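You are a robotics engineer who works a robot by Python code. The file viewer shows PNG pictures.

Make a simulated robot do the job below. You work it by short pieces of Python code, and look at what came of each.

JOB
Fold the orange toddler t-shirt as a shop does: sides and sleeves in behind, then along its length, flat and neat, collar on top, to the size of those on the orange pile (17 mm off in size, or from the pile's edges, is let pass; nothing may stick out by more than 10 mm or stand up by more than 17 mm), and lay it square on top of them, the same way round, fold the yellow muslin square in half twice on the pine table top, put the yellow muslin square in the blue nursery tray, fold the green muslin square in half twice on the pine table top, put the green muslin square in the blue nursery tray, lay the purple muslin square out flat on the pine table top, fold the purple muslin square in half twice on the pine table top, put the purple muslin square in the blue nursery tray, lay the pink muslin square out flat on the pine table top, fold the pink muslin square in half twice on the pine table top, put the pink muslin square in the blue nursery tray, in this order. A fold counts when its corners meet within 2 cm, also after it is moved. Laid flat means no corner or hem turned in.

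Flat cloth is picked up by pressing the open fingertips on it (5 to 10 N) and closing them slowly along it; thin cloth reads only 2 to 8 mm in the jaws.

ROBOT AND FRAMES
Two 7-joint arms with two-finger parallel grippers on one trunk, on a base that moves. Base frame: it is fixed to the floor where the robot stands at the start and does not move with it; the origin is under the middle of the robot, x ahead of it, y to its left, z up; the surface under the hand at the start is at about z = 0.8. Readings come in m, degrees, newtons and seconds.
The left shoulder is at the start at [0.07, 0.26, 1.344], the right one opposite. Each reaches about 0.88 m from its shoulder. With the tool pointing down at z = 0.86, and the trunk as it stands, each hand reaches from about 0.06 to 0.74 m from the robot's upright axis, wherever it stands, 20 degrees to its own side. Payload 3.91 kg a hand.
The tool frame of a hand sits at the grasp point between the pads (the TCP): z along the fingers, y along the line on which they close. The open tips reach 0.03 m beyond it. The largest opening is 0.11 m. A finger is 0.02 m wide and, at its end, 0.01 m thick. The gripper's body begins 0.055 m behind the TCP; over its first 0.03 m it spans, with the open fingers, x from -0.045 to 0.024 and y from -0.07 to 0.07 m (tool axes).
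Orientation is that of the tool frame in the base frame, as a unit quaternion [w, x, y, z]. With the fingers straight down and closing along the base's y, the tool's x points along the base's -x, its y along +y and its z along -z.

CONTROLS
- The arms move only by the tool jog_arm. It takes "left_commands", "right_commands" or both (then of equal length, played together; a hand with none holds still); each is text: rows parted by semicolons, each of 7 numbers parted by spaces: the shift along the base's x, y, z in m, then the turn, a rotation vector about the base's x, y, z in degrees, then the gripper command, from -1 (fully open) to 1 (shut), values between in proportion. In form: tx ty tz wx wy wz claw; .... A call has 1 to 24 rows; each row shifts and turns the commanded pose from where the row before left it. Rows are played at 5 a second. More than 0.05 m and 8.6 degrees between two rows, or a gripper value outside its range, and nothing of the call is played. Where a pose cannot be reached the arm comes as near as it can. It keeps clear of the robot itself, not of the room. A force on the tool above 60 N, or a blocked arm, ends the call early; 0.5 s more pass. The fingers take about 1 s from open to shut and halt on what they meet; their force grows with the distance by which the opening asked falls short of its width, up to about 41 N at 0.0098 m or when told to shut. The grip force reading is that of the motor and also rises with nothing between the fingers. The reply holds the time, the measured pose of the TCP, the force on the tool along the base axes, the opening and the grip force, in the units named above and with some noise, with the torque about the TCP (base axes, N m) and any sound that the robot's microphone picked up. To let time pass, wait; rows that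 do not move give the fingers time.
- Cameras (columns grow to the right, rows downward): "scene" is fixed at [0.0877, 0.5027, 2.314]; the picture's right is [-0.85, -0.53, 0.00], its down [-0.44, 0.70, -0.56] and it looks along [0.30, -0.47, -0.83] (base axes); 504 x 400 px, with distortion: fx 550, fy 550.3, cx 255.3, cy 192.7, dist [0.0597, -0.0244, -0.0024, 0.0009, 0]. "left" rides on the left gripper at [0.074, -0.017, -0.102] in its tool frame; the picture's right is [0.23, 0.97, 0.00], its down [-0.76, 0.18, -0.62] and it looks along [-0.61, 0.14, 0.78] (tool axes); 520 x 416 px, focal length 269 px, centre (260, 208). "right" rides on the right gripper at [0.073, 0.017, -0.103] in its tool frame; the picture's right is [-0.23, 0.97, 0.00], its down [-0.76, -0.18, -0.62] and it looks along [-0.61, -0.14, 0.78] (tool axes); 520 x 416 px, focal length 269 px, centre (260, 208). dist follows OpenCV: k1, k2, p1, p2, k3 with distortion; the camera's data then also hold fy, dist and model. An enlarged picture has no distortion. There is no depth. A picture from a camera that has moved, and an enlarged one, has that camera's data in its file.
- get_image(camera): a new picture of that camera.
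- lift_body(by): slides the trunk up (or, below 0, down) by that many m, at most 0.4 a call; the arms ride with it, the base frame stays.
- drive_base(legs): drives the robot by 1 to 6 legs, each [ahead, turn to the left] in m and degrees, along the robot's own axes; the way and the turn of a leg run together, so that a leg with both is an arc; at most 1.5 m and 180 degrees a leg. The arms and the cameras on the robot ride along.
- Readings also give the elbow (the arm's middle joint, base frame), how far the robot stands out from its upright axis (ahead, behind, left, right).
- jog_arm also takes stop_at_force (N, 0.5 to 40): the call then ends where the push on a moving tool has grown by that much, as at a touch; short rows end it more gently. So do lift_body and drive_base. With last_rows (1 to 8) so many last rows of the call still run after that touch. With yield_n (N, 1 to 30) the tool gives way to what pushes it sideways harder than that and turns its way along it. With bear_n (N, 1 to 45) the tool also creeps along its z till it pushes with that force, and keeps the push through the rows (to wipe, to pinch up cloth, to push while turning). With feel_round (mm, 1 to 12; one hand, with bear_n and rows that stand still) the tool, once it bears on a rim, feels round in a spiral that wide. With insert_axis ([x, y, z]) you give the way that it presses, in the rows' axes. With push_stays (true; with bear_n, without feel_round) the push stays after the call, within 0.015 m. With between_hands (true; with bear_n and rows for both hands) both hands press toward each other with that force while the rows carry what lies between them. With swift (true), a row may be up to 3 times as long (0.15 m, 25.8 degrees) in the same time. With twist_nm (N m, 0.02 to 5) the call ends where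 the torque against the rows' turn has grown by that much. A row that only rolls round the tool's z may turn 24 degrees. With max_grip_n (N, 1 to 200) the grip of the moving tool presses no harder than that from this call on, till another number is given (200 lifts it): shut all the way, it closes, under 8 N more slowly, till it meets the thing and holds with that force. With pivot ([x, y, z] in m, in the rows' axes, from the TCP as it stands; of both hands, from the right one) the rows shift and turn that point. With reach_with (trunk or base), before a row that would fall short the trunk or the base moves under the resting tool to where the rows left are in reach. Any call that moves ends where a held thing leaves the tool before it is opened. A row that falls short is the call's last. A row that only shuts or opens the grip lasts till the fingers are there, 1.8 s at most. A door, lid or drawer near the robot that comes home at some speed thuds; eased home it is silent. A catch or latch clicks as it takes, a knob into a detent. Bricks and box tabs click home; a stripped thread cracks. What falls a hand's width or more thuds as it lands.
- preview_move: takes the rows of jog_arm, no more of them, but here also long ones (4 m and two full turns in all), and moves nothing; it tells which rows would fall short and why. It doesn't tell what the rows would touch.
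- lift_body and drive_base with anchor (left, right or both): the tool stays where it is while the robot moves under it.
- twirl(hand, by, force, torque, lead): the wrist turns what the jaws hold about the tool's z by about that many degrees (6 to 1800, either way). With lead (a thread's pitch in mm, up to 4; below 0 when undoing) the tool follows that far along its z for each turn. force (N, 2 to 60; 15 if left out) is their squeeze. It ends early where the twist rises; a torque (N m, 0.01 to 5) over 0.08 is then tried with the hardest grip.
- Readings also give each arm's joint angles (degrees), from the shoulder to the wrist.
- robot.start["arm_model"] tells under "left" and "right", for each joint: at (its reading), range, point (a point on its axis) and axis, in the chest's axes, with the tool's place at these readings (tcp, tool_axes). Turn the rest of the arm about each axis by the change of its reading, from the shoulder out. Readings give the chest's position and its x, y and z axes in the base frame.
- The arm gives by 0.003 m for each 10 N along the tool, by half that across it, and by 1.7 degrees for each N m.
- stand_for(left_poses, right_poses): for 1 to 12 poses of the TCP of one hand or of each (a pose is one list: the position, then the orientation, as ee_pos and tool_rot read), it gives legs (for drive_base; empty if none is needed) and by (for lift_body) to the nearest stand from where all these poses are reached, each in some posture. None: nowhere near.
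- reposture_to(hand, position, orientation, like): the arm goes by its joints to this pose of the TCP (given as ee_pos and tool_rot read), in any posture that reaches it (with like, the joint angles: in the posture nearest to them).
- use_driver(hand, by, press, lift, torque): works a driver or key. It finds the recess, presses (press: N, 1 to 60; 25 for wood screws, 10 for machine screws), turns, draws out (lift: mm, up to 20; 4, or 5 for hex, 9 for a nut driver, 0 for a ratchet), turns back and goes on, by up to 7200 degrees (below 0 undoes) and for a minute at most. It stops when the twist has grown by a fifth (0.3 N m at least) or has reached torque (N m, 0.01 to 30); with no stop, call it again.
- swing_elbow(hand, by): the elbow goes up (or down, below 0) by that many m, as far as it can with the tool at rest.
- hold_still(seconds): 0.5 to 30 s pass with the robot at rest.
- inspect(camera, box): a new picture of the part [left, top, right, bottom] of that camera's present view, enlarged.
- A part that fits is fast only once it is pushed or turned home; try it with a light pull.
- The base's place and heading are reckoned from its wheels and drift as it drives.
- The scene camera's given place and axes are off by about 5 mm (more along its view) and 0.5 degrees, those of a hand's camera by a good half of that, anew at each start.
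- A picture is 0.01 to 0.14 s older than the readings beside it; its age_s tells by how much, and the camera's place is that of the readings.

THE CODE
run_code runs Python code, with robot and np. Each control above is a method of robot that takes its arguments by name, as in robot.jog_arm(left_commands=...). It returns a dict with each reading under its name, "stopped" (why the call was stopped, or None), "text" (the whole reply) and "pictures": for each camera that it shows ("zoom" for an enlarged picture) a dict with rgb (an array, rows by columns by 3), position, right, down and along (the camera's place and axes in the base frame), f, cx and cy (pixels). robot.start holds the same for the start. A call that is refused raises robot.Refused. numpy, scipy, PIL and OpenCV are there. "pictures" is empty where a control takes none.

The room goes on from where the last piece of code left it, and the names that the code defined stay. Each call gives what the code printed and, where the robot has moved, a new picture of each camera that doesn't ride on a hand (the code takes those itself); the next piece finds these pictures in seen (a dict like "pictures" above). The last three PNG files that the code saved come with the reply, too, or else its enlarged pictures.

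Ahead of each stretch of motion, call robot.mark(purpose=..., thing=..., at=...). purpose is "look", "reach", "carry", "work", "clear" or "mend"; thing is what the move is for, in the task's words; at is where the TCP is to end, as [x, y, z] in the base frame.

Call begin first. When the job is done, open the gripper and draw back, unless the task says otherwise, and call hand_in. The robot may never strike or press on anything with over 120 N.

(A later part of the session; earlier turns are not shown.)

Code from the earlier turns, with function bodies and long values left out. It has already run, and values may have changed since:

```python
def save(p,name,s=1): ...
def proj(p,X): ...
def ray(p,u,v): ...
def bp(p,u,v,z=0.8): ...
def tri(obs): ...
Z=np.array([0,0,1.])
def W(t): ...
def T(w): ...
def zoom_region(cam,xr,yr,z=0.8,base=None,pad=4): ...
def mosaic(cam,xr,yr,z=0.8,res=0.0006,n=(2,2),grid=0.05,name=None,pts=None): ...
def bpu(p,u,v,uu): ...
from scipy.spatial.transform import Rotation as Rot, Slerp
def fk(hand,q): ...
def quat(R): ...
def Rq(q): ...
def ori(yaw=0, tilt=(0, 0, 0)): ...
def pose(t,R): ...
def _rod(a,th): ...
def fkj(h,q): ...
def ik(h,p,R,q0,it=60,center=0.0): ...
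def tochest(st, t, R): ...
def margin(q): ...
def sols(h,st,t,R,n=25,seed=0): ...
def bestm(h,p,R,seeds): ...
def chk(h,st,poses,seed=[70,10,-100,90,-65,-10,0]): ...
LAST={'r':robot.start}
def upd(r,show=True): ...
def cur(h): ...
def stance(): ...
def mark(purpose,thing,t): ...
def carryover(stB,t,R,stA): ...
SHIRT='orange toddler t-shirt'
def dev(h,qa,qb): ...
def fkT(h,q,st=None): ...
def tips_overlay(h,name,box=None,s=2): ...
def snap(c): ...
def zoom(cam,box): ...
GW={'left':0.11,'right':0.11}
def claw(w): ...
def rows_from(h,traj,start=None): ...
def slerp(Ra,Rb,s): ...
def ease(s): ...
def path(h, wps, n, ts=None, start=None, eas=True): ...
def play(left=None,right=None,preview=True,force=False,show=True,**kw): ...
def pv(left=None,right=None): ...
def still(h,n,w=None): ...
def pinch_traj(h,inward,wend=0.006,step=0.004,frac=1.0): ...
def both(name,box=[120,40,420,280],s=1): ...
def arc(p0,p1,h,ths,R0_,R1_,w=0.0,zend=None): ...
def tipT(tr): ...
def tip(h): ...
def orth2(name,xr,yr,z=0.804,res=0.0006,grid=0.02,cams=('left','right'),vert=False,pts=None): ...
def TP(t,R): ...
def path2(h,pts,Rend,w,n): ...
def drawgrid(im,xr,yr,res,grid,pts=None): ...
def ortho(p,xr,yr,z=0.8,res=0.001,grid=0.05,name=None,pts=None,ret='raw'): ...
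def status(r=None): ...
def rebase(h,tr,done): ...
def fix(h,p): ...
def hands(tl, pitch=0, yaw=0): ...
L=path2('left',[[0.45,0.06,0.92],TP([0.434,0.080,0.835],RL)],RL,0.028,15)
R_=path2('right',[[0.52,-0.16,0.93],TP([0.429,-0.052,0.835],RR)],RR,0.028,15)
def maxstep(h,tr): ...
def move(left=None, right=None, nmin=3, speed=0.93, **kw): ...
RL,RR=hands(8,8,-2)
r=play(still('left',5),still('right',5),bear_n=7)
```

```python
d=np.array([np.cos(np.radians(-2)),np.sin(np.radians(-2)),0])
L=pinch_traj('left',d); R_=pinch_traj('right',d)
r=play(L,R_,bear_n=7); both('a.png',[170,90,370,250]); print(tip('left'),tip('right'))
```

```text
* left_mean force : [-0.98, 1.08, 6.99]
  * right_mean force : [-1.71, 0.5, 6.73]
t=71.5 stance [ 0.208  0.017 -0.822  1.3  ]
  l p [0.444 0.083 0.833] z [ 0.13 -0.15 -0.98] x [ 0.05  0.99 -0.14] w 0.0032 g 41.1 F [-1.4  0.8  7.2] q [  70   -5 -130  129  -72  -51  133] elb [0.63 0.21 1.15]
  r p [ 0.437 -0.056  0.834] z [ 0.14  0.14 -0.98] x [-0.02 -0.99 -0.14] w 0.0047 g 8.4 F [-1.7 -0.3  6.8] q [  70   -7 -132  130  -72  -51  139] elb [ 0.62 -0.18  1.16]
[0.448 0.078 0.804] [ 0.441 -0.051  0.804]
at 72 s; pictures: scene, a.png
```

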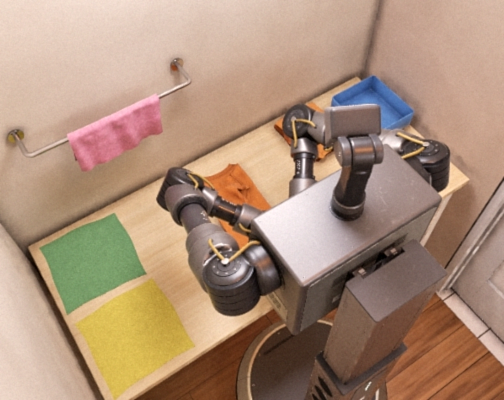

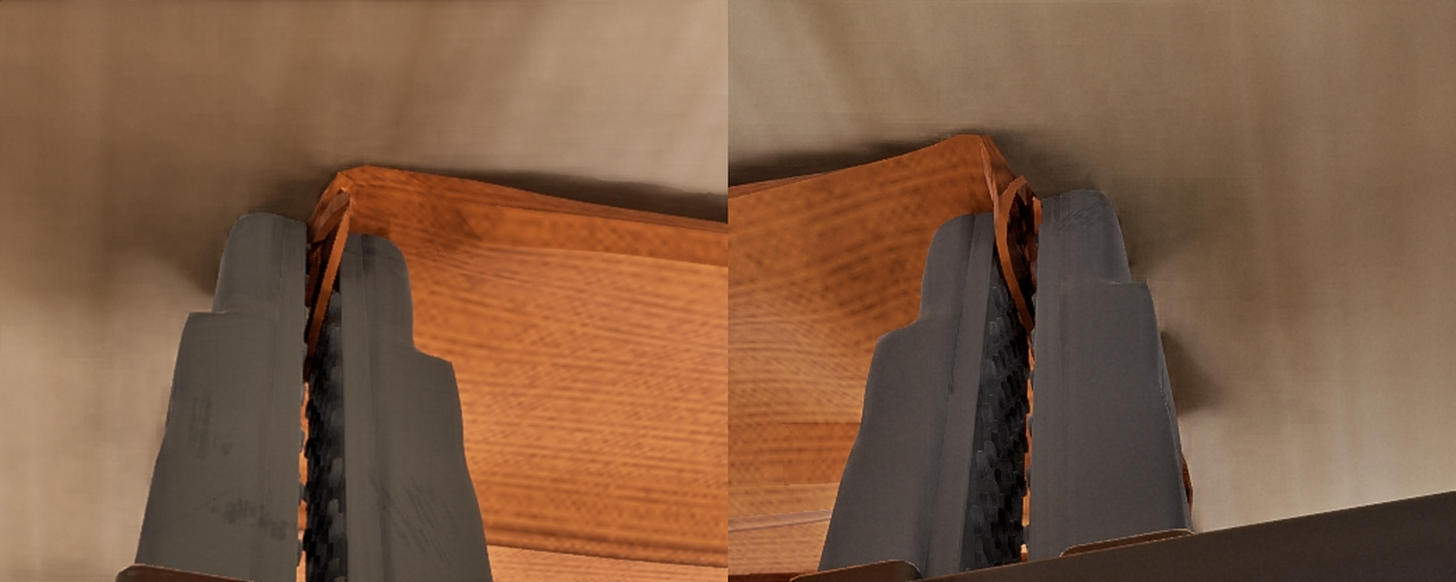

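```python
tl0,tr0=tip('left'),tip('right')
DR=0.05
def fold_rows(t0,t1,ths,hh,side):
    out=[]
    for k,(du,dz,pit) in enumerate([(-0.006,0.008,7),(-0.02,0.016,5),(-0.038,0.021,3),(-DR+0.002,0.026,2)]):
        out.append((t0+[du,0,dz],hands(8,pit,-2)[side],0))
    a=t0+[-DR,0,0]
    for th in ths:
        s=(1-np.cos(np.radians(th)))/2
        out.append((a+(np.array(t1)-a)*s+Z*hh*np.sin(np.radians(th)),hands(8,2*(1-s),-2)[side],0))
    return tipT(out)
ths=[17,28,40,53,66,79,92,105,118,131,143,153]
L=fold_rows(tl0,[0.773,0.062,0.815],ths,0.155,0); R_=fold_rows(tr0,[0.767,-0.067,0.815],ths,0.155,1)
mark('work',SHIRT,TP([0.773,0.062,0.815],RL))
print(maxstep('left',L))
r=play(L,R_)
if r:
    both('a.png',[0,0,520,416])
    orth2('b.png',(0.54,0.90),(-0.13,0.13),z=0.806,res=0.0006,cams=('left','right','scene'))
```

```text
0.8542291638585106
t=75.4 stance [ 0.209  0.016 -0.822  1.3  ]
  l p [0.755 0.067 0.912] z [ 0.01 -0.13 -0.99] x [ 0.04  0.99 -0.13] w 0.0032 g 41.3 F [-0.  -0.2  0. ] q [  88    8 -115   81  -57    4   73] elb [0.66 0.29 1.27]
  r p [ 0.747 -0.071  0.913] z [ 0.01  0.14 -0.99] x [-0.03 -0.99 -0.14] w 0.0046 g 7.9 F [0.2 0.2 0.1] q [  94    8 -127   87  -46    7   81] elb [ 0.65 -0.28  1.31]
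at 76 s; pictures: scene, a.png, b.png
```

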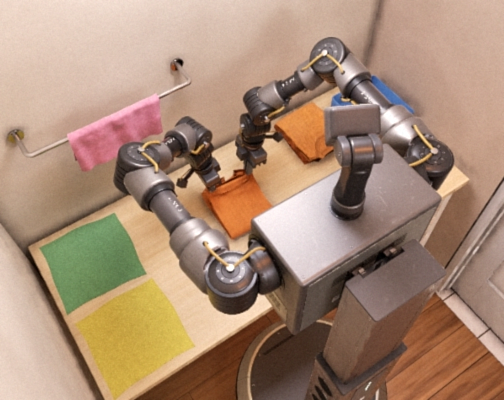

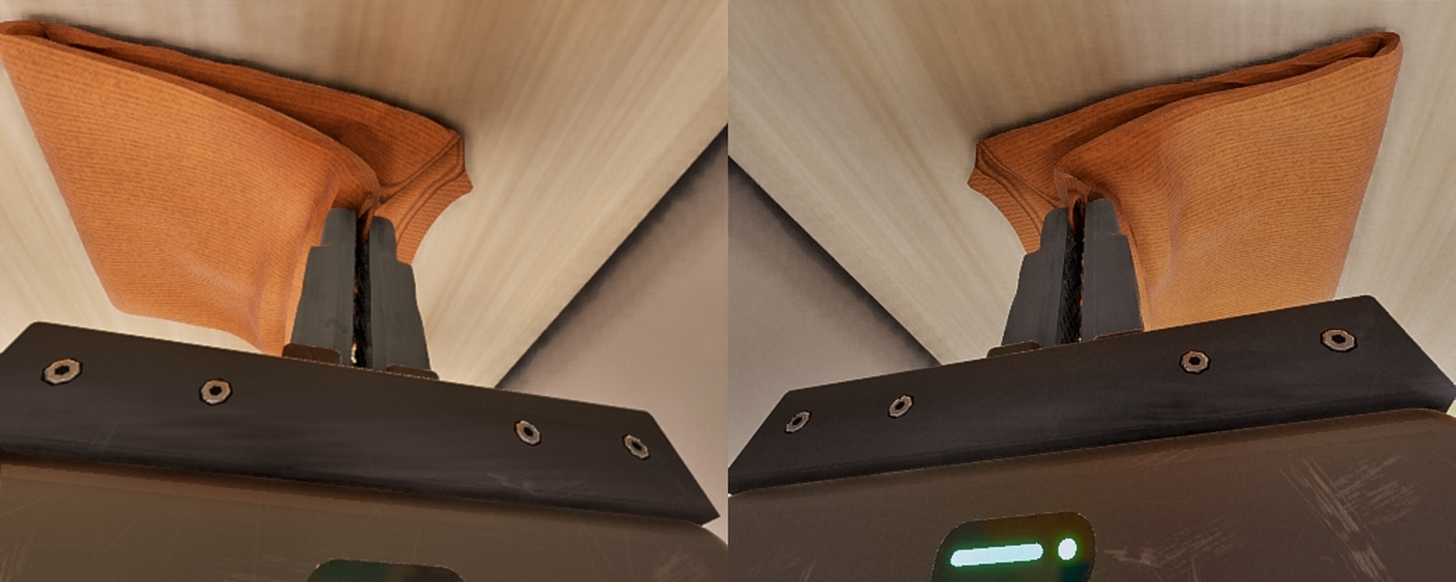

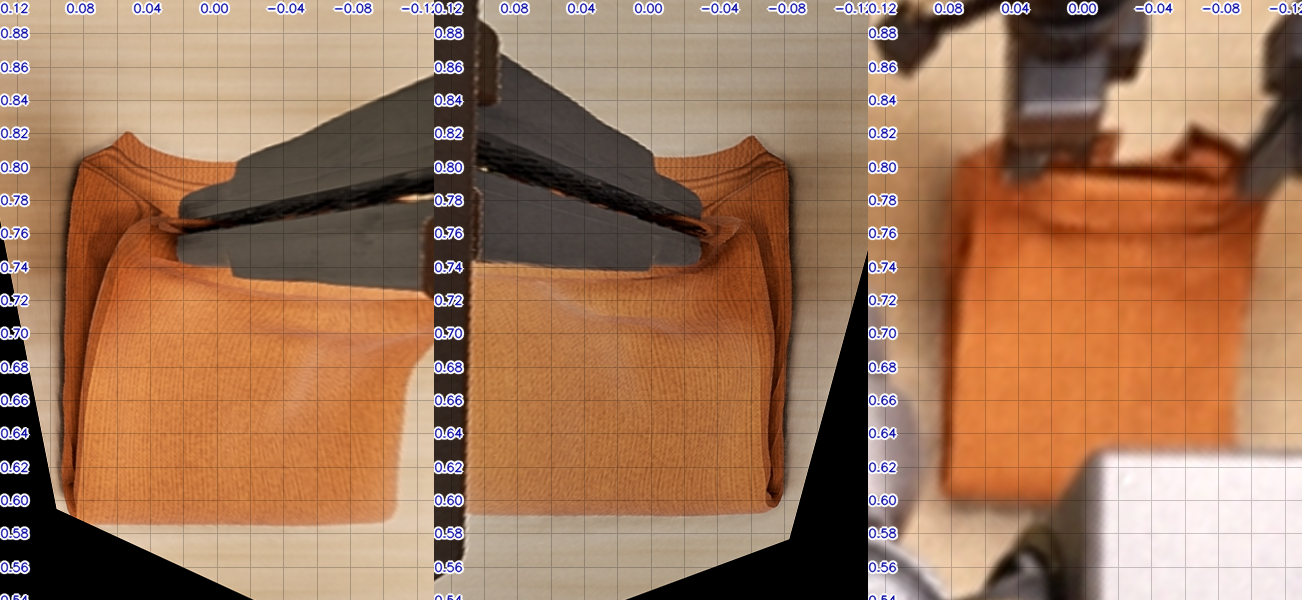

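```python
RL,RR=hands(8,0,-1)
mark('work',SHIRT,TP([0.777,0.066,0.817],RL))
r=move([(TP([0.768,0.065,0.85],RL),RL,0),(TP([0.778,0.066,0.817],RL),RL,0)],[(TP([0.764,-0.065,0.85],RR),RR,0),(TP([0.775,-0.065,0.817],RR),RR,0)],nmin=5)
both('a.png',[0,0,520,416])
orth2('b.png',(0.54,0.90),(-0.13,0.13),z=0.81,res=0.0006,cams=('left','right','scene'))
```

```text
t=77.6 stance [ 0.209  0.017 -0.822  1.3  ]
  l p [0.778 0.071 0.847] z [-0.   -0.14 -0.99] x [ 0.01  0.99 -0.14] w 0.0032 g 40.6 F [-0.1 -0.3  0.5] q [  82    4 -120   67  -51    7   66] elb [0.66 0.27 1.23]
  r p [ 0.775 -0.069  0.847] z [-0.    0.14 -0.99] x [-0.02 -0.99 -0.14] w 0.0046 g 8.2 F [0.1 0.  1.2] q [  85    5 -127   70  -45   10   71] elb [ 0.65 -0.26  1.25]
at 78 s; pictures: scene, a.png, b.png
```

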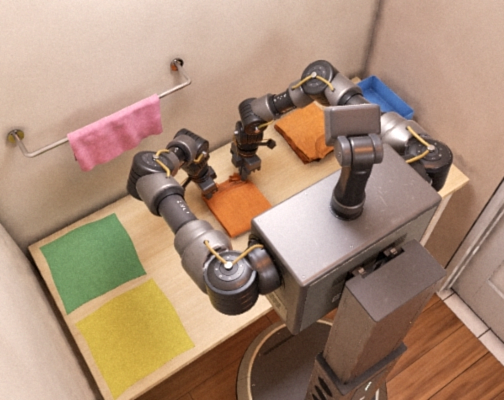

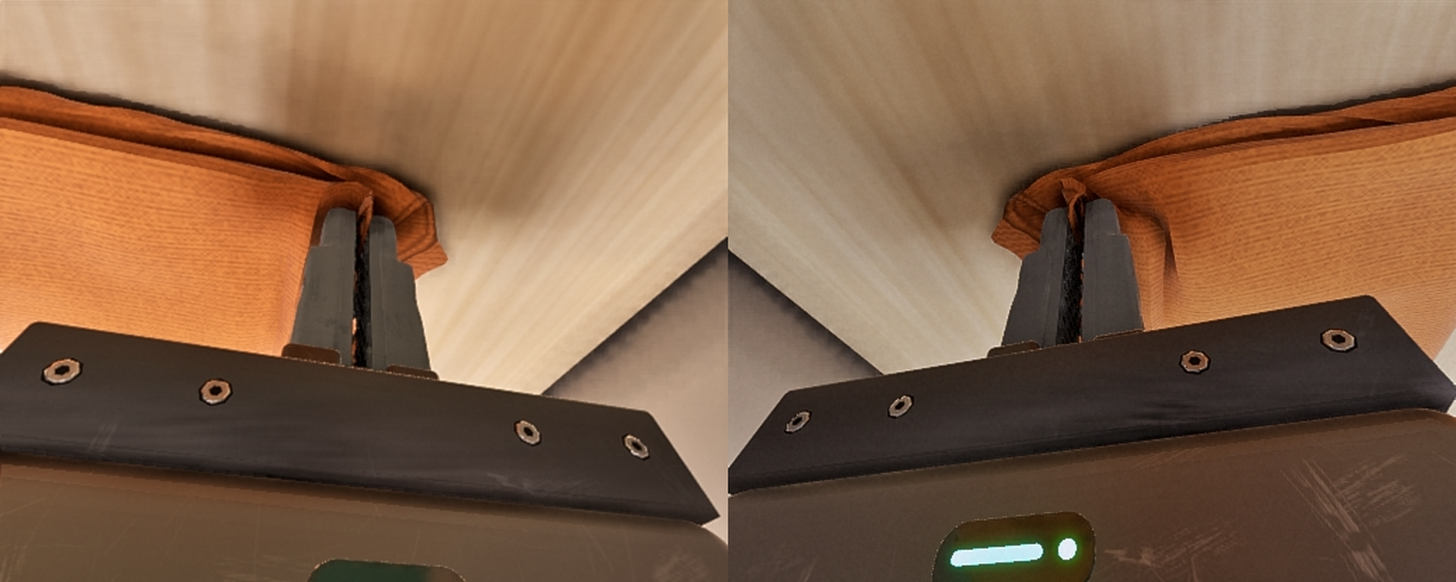

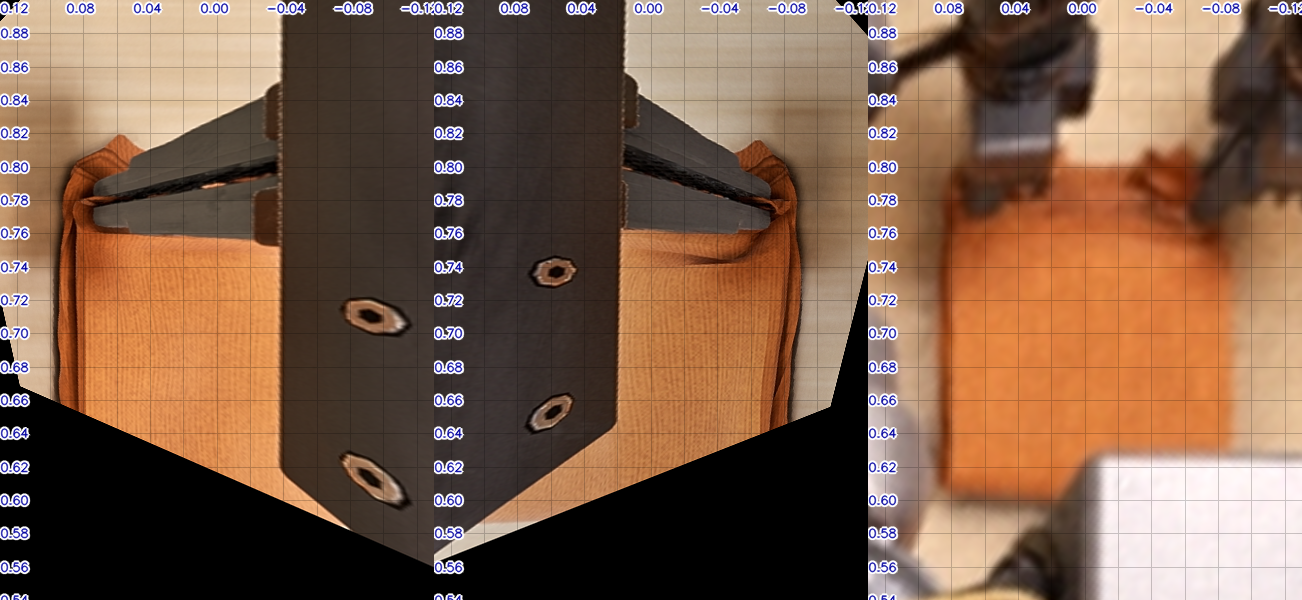

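```python
def openw(left=None,right=None,show=False):
    a={}
    for h,w in (('left',left),('right',right)):
        if w is not None: a[h+'_commands']='0 0 0 0 0 0 %.4f'%claw(w); GW[h]=w
    r=upd(robot.jog_arm(**a),show=show); print('open',{h:r[h+'_grip_width'] for h in ('left','right')}); return r
mark('reach',SHIRT,[0.797,0.078,0.845])
openw(0.014,0.014)
RL,RR=hands(6,-12,-1)
r=move([(TP([0.786,0.068,0.821],hands(7,-5,-1)[0]),hands(7,-5,-1)[0],0.026),(TP([0.795,0.073,0.821],RL),RL,0.036)],[(TP([0.784,-0.067,0.821],hands(7,-5,-1)[1]),hands(7,-5,-1)[1],0.026),(TP([0.794,-0.073,0.821],RR),RR,0.036)],nmin=4)
both('a.png',[140,60,400,268])
orth2('b.png',(0.70,0.86),(-0.13,0.13),z=0.804,res=0.0004)
```

```text
open {'left': 0.0143, 'right': 0.0137}
t=80.2 stance [ 0.209  0.017 -0.822  1.301]
  l p [0.801 0.076 0.851] z [-0.21 -0.1  -0.97] x [-0.01  0.99 -0.11] w 0.0361 g 0.1 F [ 0.1 -0.2 -0.2] q [  79   -9 -131   35  -58   37   55] elb [0.64 0.19 1.21]
  r p [ 0.8   -0.077  0.85 ] z [-0.2   0.1  -0.97] x [-0.04 -0.99 -0.1 ] w 0.0365 g 0.1 F [-0.1  0.1 -0.3] q [  81   -6 -133   41  -55   36   58] elb [ 0.64 -0.19  1.22]
at 80 s; pictures: scene, a.png, b.png
```

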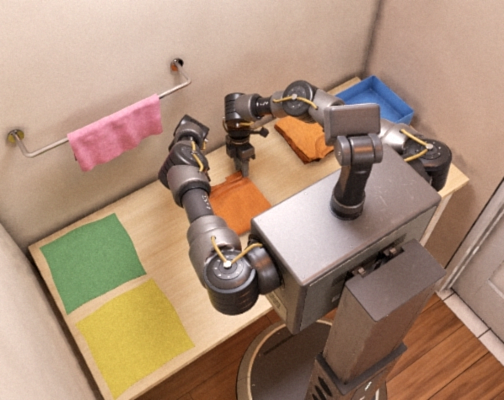

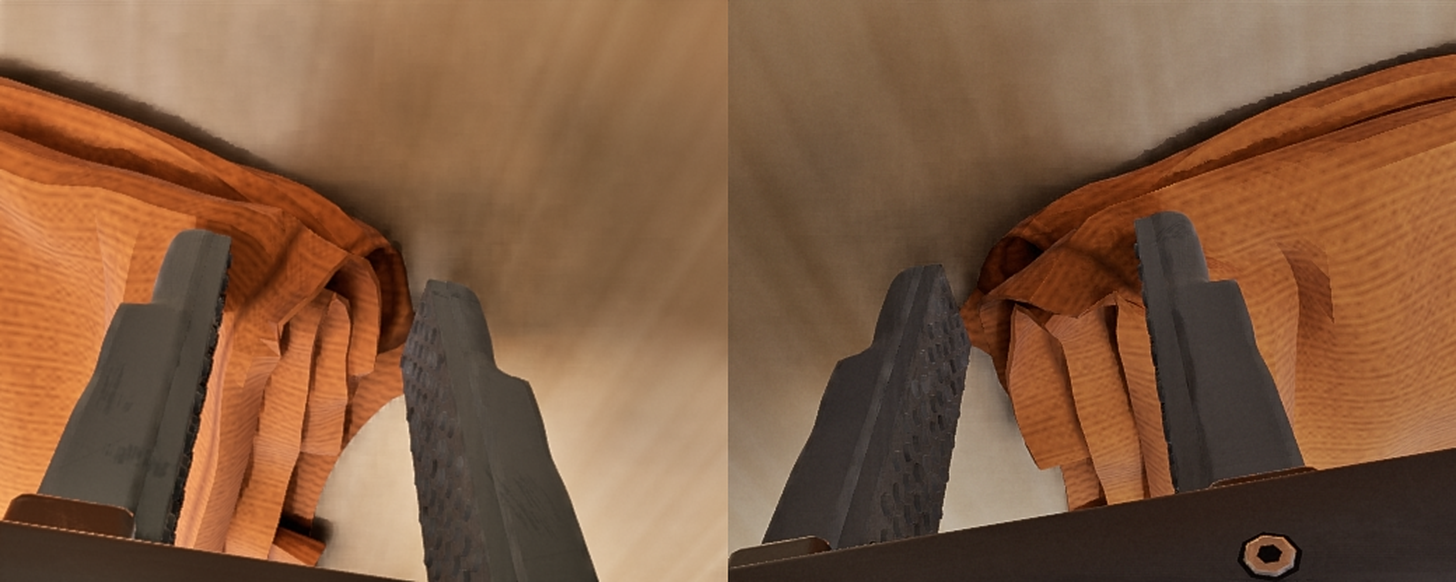

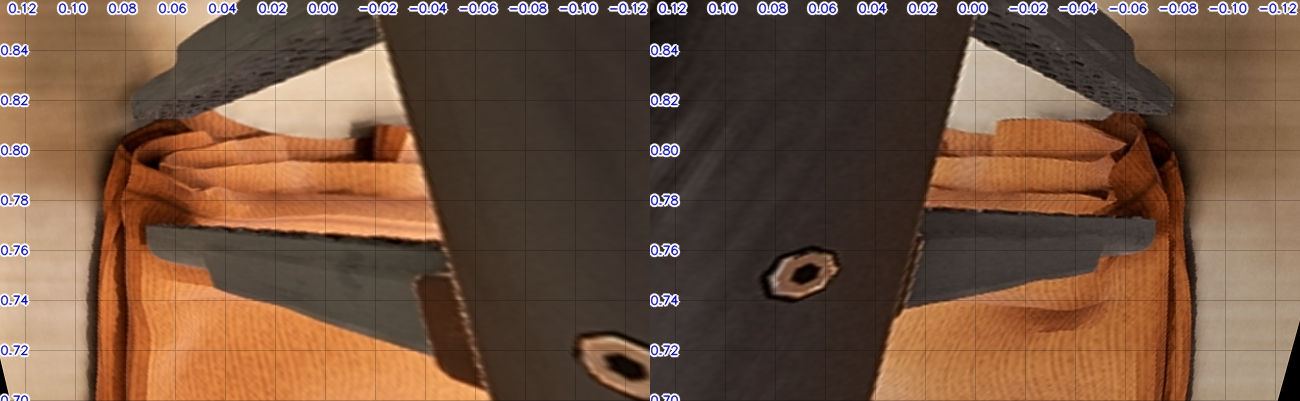

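```python
RL,RR=hands(6,-13,-1)
mark('reach',SHIRT,TP([0.797,0.073,0.806],RL))
r=move([(TP([0.797,0.073,0.811],RL),RL,0.036)],[(TP([0.797,-0.075,0.811],RR),RR,0.036)],nmin=3,show=False)
r=play(still('left',6),still('right',6),bear_n=8)
def cop(h):
    r=LAST['r']; F=T(r[h+'_ft_force']); M=T(r[h+'_wrist_torque']); p,R=cur(h); t=0.03*R[:,2]
    M=M-np.cross(t,F); return np.array([-M[1],M[0]])/max(F[2],0.3)
print(tip('left'),tip('right'),'cop rel tip',cop('left'),cop('right'))
both('a.png',[170,90,370,250])
```

```text
* left_mean force : [0.91, 0.35, 5.4]
  * right_mean force : [0.64, 0.04, 5.68]
t=82.5 stance [ 0.207  0.017 -0.815  1.301]
  l p [0.803 0.075 0.836] z [-0.22 -0.09 -0.97] x [-0.01  1.   -0.09] w 0.0361 g 0.1 F [1.3 1.  6.3] q [  76  -13 -140   27  -55   46   56] elb [0.63 0.17 1.19]
  r p [ 0.803 -0.077  0.837] z [-0.22  0.11 -0.97] x [-0.03 -0.99 -0.1 ] w 0.0363 g 0.0 F [-0.   0.1  9. ] q [  78   -9 -139   32  -53   44   57] elb [ 0.63 -0.17  1.2 ]
[0.796 0.072 0.807] [ 0.796 -0.074  0.808] cop rel tip [0.019 0.015] [ 0.025 -0.006]
at 83 s; pictures: scene, a.png
```

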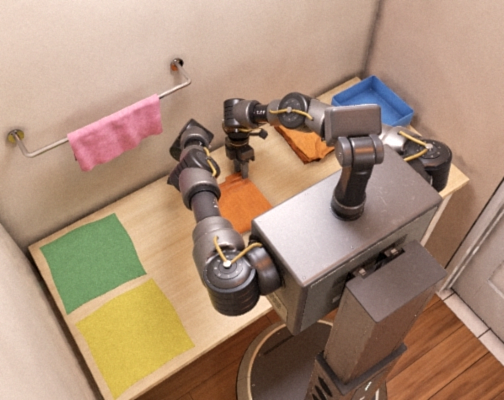

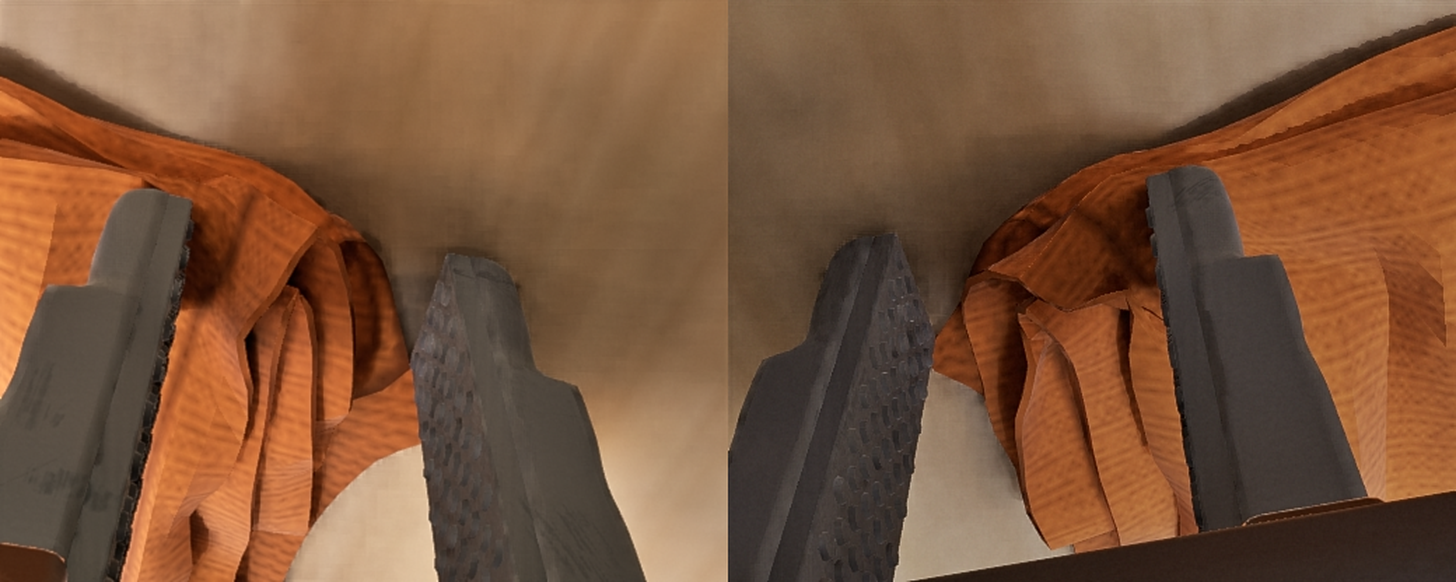

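```python
RL,RR=hands(6,-11,-1)
d=np.array([-1,0.02,0])
def pinch2(h,Rn,inward,wend=0.008,step=0.004):
    t=tip(h); w0=GW[h]; out=[(TP(t,Rn),Rn,w0)]; inward=np.array(inward,float); w=w0
    while w-step>=0.0135:
        w-=step; out.append((TP(t+inward*(w0-w)/2,Rn),Rn,w))
    return out+[out[-1]]
mark('reach',SHIRT,TP([0.783,0.073,0.807],RL))
r=play(pinch2('left',RL,d),pinch2('right',RR,d),bear_n=8)
print(tip('left'),tip('right'),'cop rel tip',cop('left'),cop('right'))
both('a.png',[170,90,370,250])
def shut(hs,inward=None,sh=0.004,**kw):
    tr={}
    for h in hs:
        p,R=cur(h); dd=np.zeros(3) if inward is None else np.array(inward[h] if isinstance(inward,dict) else inward,float)*sh
        tr[h]=[(p+dd,R,0.0)]*4
    return play(tr.get('left'),tr.get('right'),**kw)
r=shut(['left','right'],d,bear_n=8)
print(tip('left'),tip('right'))
both('b.png',[170,90,370,250])
```

```text
t=84.2 stance [ 0.208  0.016 -0.822  1.301]
  l p [0.792 0.075 0.834] z [-0.2  -0.11 -0.97] x [-0.    0.99 -0.11] w 0.0143 g 1.8 F [2.  0.4 6.5] q [  78   -7 -128   37  -58   32   54] elb [0.64 0.2  1.2 ]
  r p [ 0.792 -0.077  0.835] z [-0.19  0.11 -0.98] x [-0.04 -0.99 -0.1 ] w 0.0163 g 0.1 F [2.2 0.3 6.7] q [  80   -4 -131   43  -54   32   58] elb [ 0.64 -0.2   1.21]
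[0.786 0.072 0.805] [ 0.786 -0.074  0.806] cop rel tip [-0.016  0.004] [-0.014 -0.001]
  * left_mean force : [2.22, -0.7, 7.56]
  * right_mean force : [1.27, 0.56, 8.7]
t=85.4 stance [ 0.208  0.017 -0.815  1.301]
  l p [0.788 0.075 0.835] z [-0.19 -0.11 -0.97] x [-0.    0.99 -0.11] w 0.0063 g 7.5 F [2.4 0.7 8. ] q [  78   -6 -126   40  -58   30   55] elb [0.64 0.2  1.2 ]
  r p [ 0.787 -0.076  0.836] z [-0.19  0.11 -0.98] x [-0.04 -0.99 -0.1 ] w 0.0036 g 40.8 F [1.3 0.8 8.1] q [  80   -4 -130   45  -54   31   59] elb [ 0.64 -0.2   1.21]
[0.782 0.072 0.805] [ 0.781 -0.073  0.807]
at 85 s; pictures: scene, a.png, b.png
```

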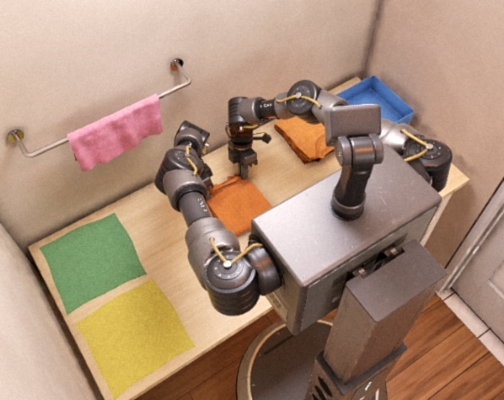

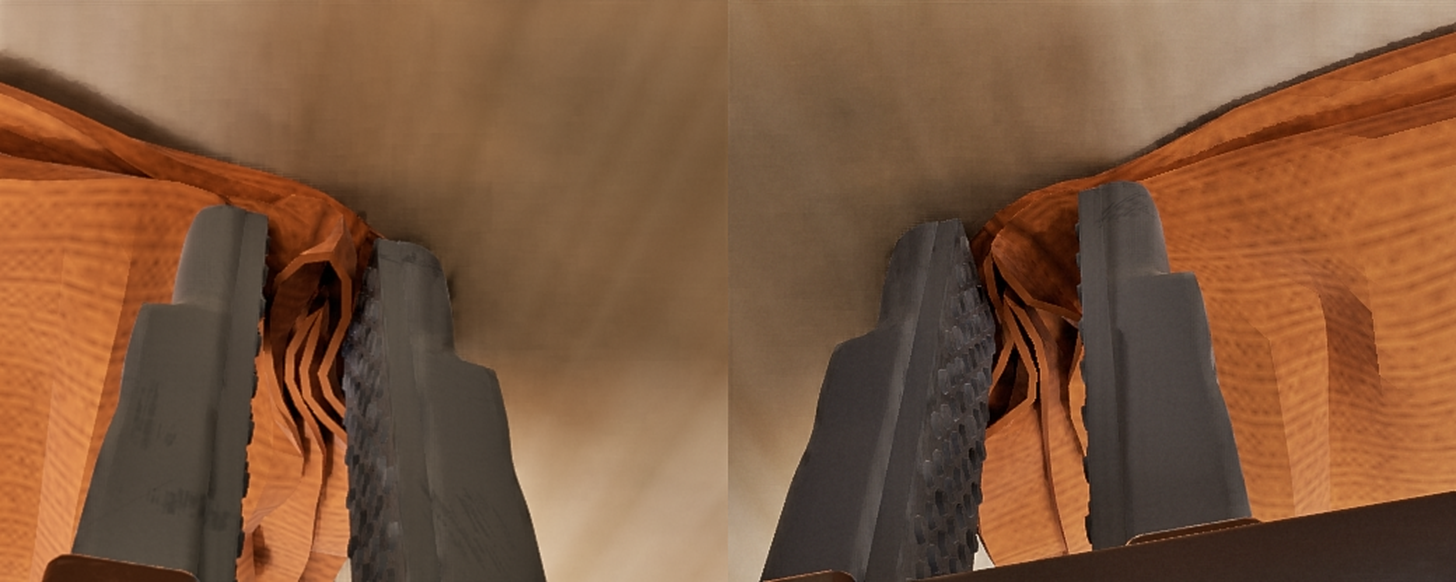

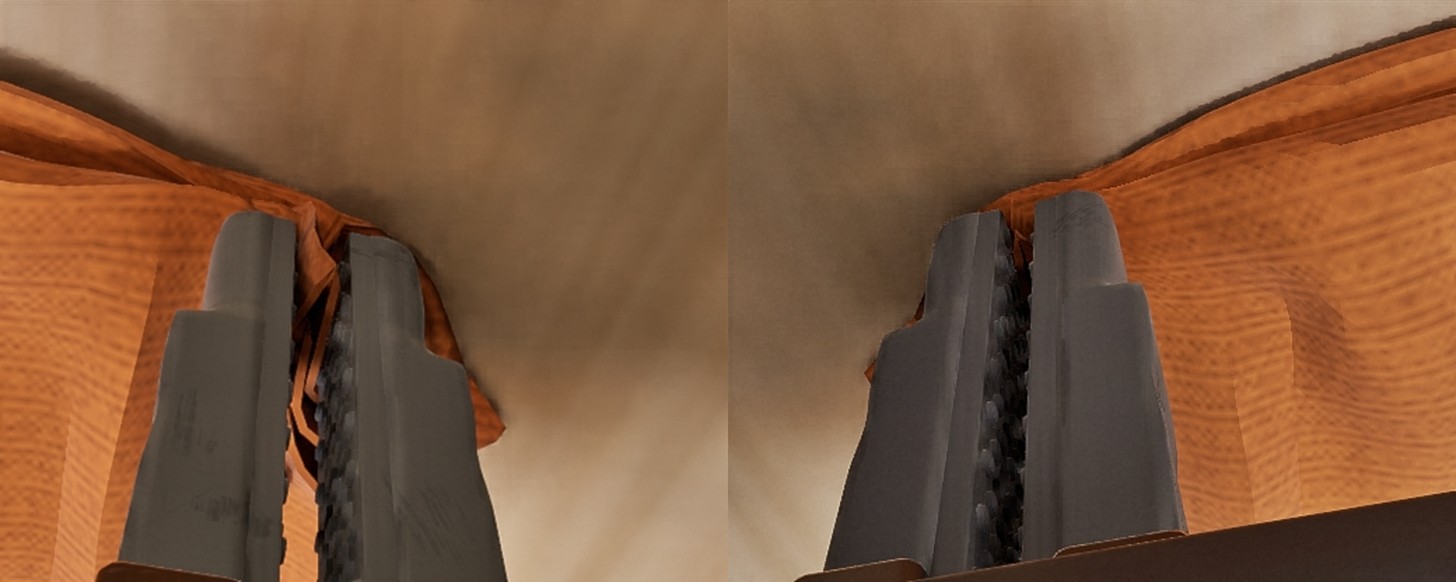

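```python
RL,RR=hands(6,-6,-1)
tl,tr_=tip('left'),tip('right')
mark('carry',SHIRT,TP(tl+[-0.004,0,0.03],RL))
r=move([(TP(tl+[-0.004,0,0.03],RL),RL,0)],[(TP(tr_+[-0.004,0,0.03],RR),RR,0)],nmin=4)
both('a.png',[140,60,400,268])
save(zoom('scene',[185,140,295,240]),'b.png',2)
```

```text
t=86.8 stance [ 0.209  0.017 -0.822  1.301]
  l p [0.781 0.075 0.862] z [-0.11 -0.11 -0.99] x [ 0.01  0.99 -0.11] w 0.0038 g 41.0 F [ 0.3 -0.1 -0.3] q [  82    1 -118   58  -59   16   62] elb [0.66 0.25 1.23]
  r p [ 0.78  -0.076  0.863] z [-0.11  0.11 -0.99] x [-0.03 -0.99 -0.1 ] w 0.0034 g 40.9 F [ 0.2 -0.  -0.4] q [  84    3 -123   62  -55   18   64] elb [ 0.65 -0.24  1.25]
at 87 s; pictures: scene, a.png, b.png
```

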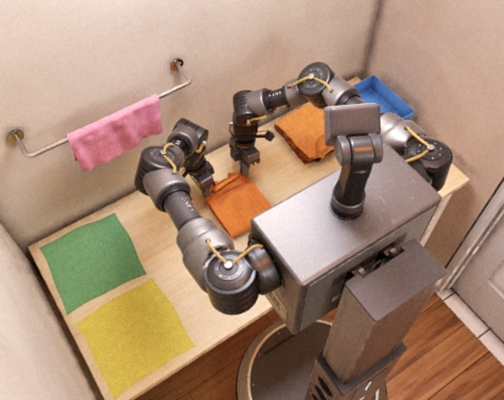

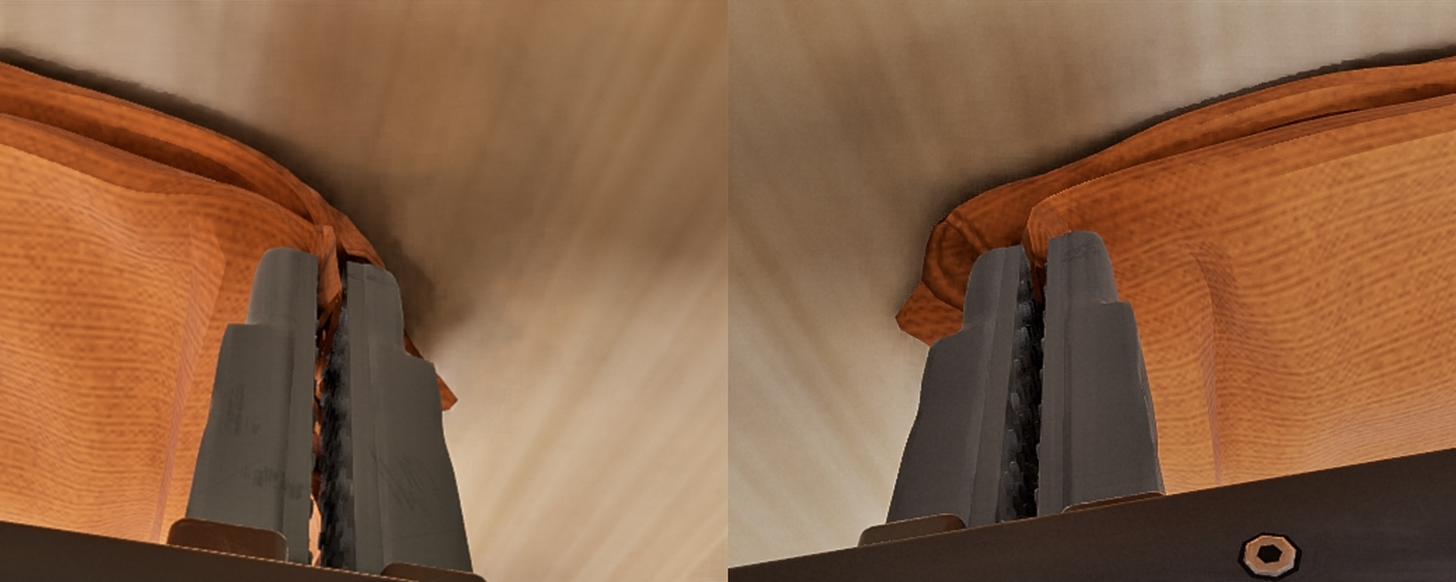

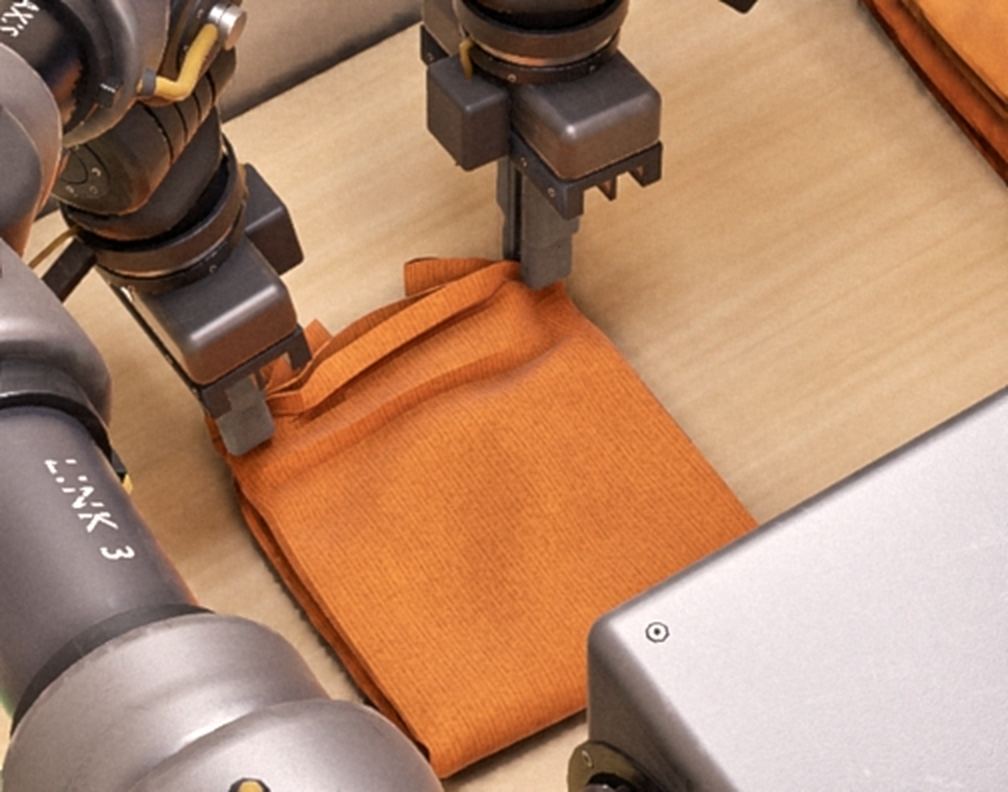

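```python
RL,RR=hands(5,-9,-1)
mark('mend',SHIRT,TP([0.779,0.073,0.816],RL))
r=move([(TP([0.779,0.073,0.816],RL),RL,0)],[(TP([0.778,-0.075,0.816],RR),RR,0)],nmin=3,show=False)
openw(0.014,0.014)
r=move([(TP([0.787,0.074,0.82],RL),RL,0.026),(TP([0.794,0.075,0.82],RL),RL,0.036)],[(TP([0.786,-0.076,0.82],RR),RR,0.026),(TP([0.794,-0.077,0.82],RR),RR,0.036)],nmin=3)
both('a.png',[170,90,370,250])
orth2('b.png',(0.72,0.86),(-0.13,0.13),z=0.803,res=0.00035,grid=0.01)
```

```text
open {'left': 0.0139, 'right': 0.0135}
t=90.0 stance [ 0.209  0.016 -0.822  1.301]
  l p [0.799 0.077 0.849] z [-0.16 -0.09 -0.98] x [ 0.    1.   -0.09] w 0.0355 g 0.1 F [ 0.2 -0.4 -0.1] q [  80   -6 -124   41  -60   27   55] elb [0.65 0.21 1.22]
  r p [ 0.798 -0.08   0.849] z [-0.15  0.09 -0.98] x [-0.03 -1.   -0.08] w 0.0361 g 0.0 F [ 0.2  0.4 -0.1] q [  81   -3 -128   47  -56   28   58] elb [ 0.65 -0.21  1.23]
at 90 s; pictures: scene, a.png, b.png
```

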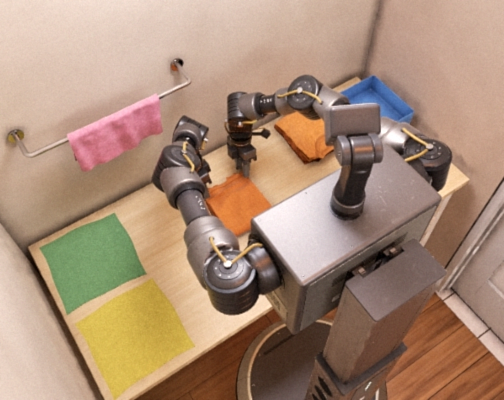

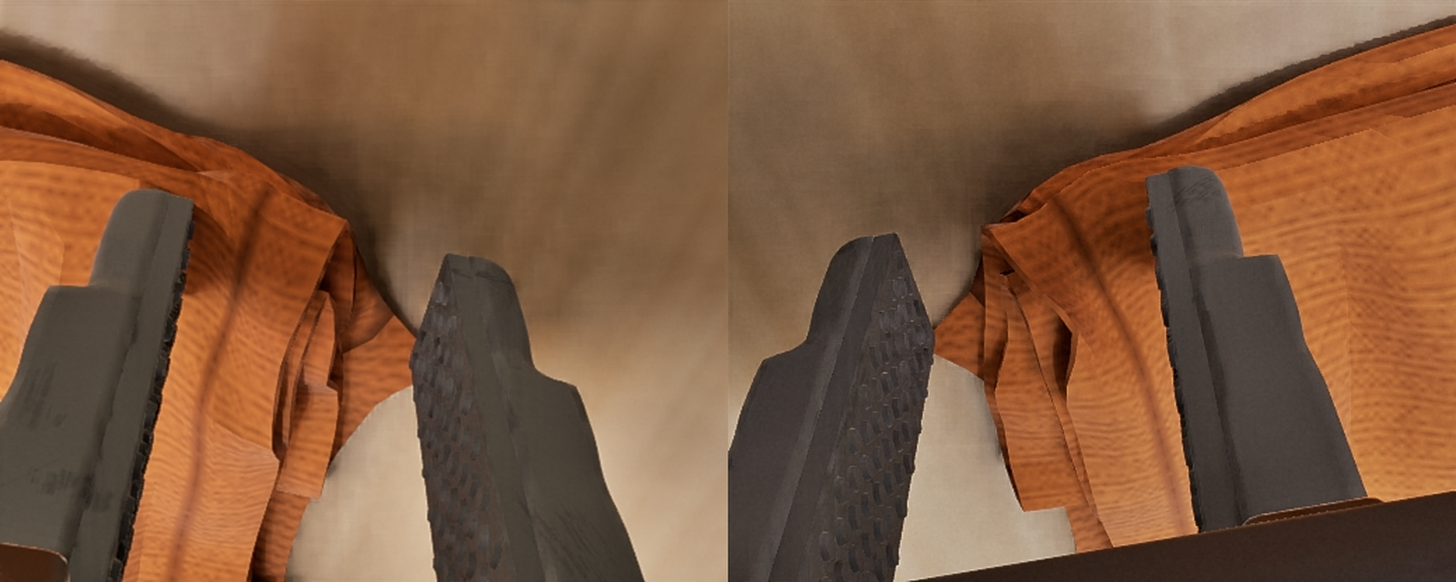

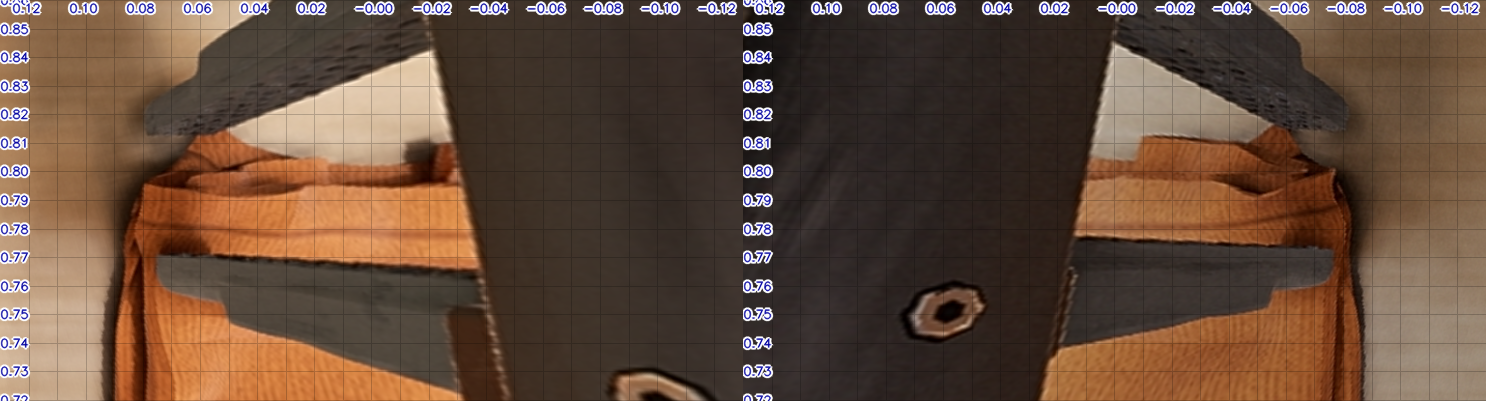

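```python
def pit(w,hh=0.007): return np.degrees(np.arcsin(hh/(w+0.009)))
RL,RR=hands(4.5,-pit(0.036),-1)
mark('mend',SHIRT,TP([0.793,0.072,0.805],RL))
r=move([(TP([0.793,0.072,0.809],RL),RL,0.036)],[(TP([0.794,-0.074,0.809],RR),RR,0.036)],nmin=3,show=False)
r=play(still('left',5),still('right',5),bear_n=8)
print(tip('left'),tip('right'),'cop rel tip',cop('left'),cop('right'))
def pinch3(h,ws,inward,orif):
    t=tip(h); w0=GW[h]; out=[]; inward=np.array(inward,float)
    for w in ws:
        Rn=orif(w); out.append((TP(t+inward*(w0-w)/2,Rn),Rn,w))
    return out+[out[-1]]
ws=[0.032,0.028,0.024]
r=play(pinch3('left',ws,d,lambda w:hands(4.5,-pit(w),-1)[0]),pinch3('right',ws,d,lambda w:hands(4.5,-pit(w),-1)[1]),bear_n=8)
print(tip('left'),tip('right'),'cop rel tip',cop('left'),cop('right'))
both('a.png',[170,90,370,250])
```

```text
* left_mean force : [1.38, -0.1, 4.19]
  * right_mean force : [-0.16, -0.82, 5.41]
t=92.2 stance [ 0.207  0.017 -0.822  1.301]
  l p [0.796 0.074 0.834] z [-0.15 -0.08 -0.99] x [ 0.    1.   -0.08] w 0.0355 g 0.1 F [1.8 0.8 8.4] q [  78   -7 -126   38  -59   27   54] elb [0.64 0.2  1.2 ]
  r p [ 0.798 -0.076  0.835] z [-0.15  0.08 -0.99] x [-0.02 -1.   -0.08] w 0.0359 g 0.1 F [ 0.1 -1.5  8.8] q [  79   -5 -130   42  -55   30   57] elb [ 0.64 -0.19  1.21]
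[0.792 0.072 0.805] [ 0.794 -0.074  0.806] cop rel tip [0.008 0.012] [ 0.016 -0.01 ]
t=93.3 stance [ 0.209  0.016 -0.822  1.301]
  l p [0.795 0.074 0.834] z [-0.21 -0.07 -0.97] x [ 0.    1.   -0.08] w 0.0243 g 1.7 F [5.4 0.3 6.3] q [  76  -12 -133   30  -60   38   52] elb [0.63 0.17 1.19]
  r p [ 0.796 -0.076  0.835] z [-0.21  0.08 -0.97] x [-0.03 -1.   -0.08] w 0.0220 g 0.7 F [ 3.1 -0.4  7.5] q [  78   -8 -134   36  -56   38   56] elb [ 0.64 -0.17  1.2 ]
[0.789 0.072 0.805] [ 0.789 -0.073  0.806] cop rel tip [0.009 0.011] [ 0.008 -0.008]
at 93 s; pictures: scene, a.png
```

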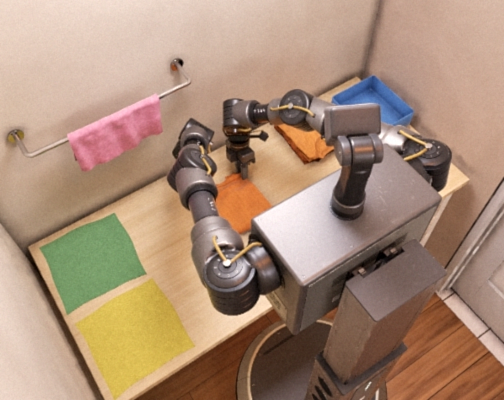

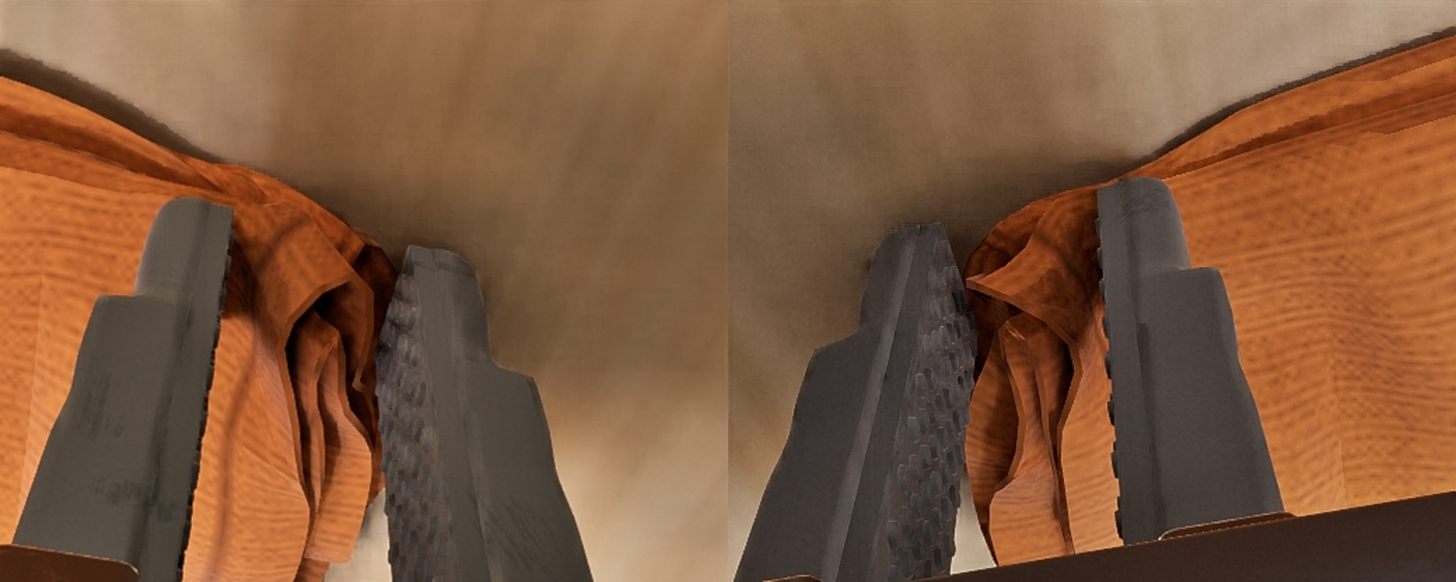

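```python
ws=[0.020,0.016,0.012]
f=lambda w:min(pit(w),17.5)
GW['right']=0.024
r=play(pinch3('left',ws,d*1.15,lambda w:hands(4.5,-f(w),-1)[0]),pinch3('right',ws,d*1.15,lambda w:hands(4.5,-f(w),-1)[1]),bear_n=8)
if r:
    print(tip('left'),tip('right'),'cop rel tip',cop('left'),cop('right'))
    both('a.png',[170,90,370,250])
```

```text
* left hand out of reach, approached as far as the arm can : row 3 (row 3: joint 3 at its end (1 is at the shoulder); short by 0.001 m and 1.0 degrees)
t=94.5 stance [ 0.209  0.017 -0.817  1.301]
  l p [0.79  0.074 0.834] z [-0.29 -0.08 -0.95] x [-0.    1.   -0.08] w 0.0123 g 1.9 F [ 3.8 -0.1  6.8] q [  75  -15 -147   23  -54   54   57] elb [0.62 0.15 1.18]
  r p [ 0.791 -0.076  0.835] z [-0.3   0.09 -0.95] x [-0.04 -1.   -0.08] w 0.0123 g 1.2 F [2.6 0.1 7.3] q [  76  -13 -147   26  -53   54   57] elb [ 0.62 -0.15  1.19]
[0.781 0.071 0.805] [ 0.783 -0.073  0.806] cop rel tip [0.002 0.007] [ 0.007 -0.005]
at 94 s; pictures: scene, a.png
```

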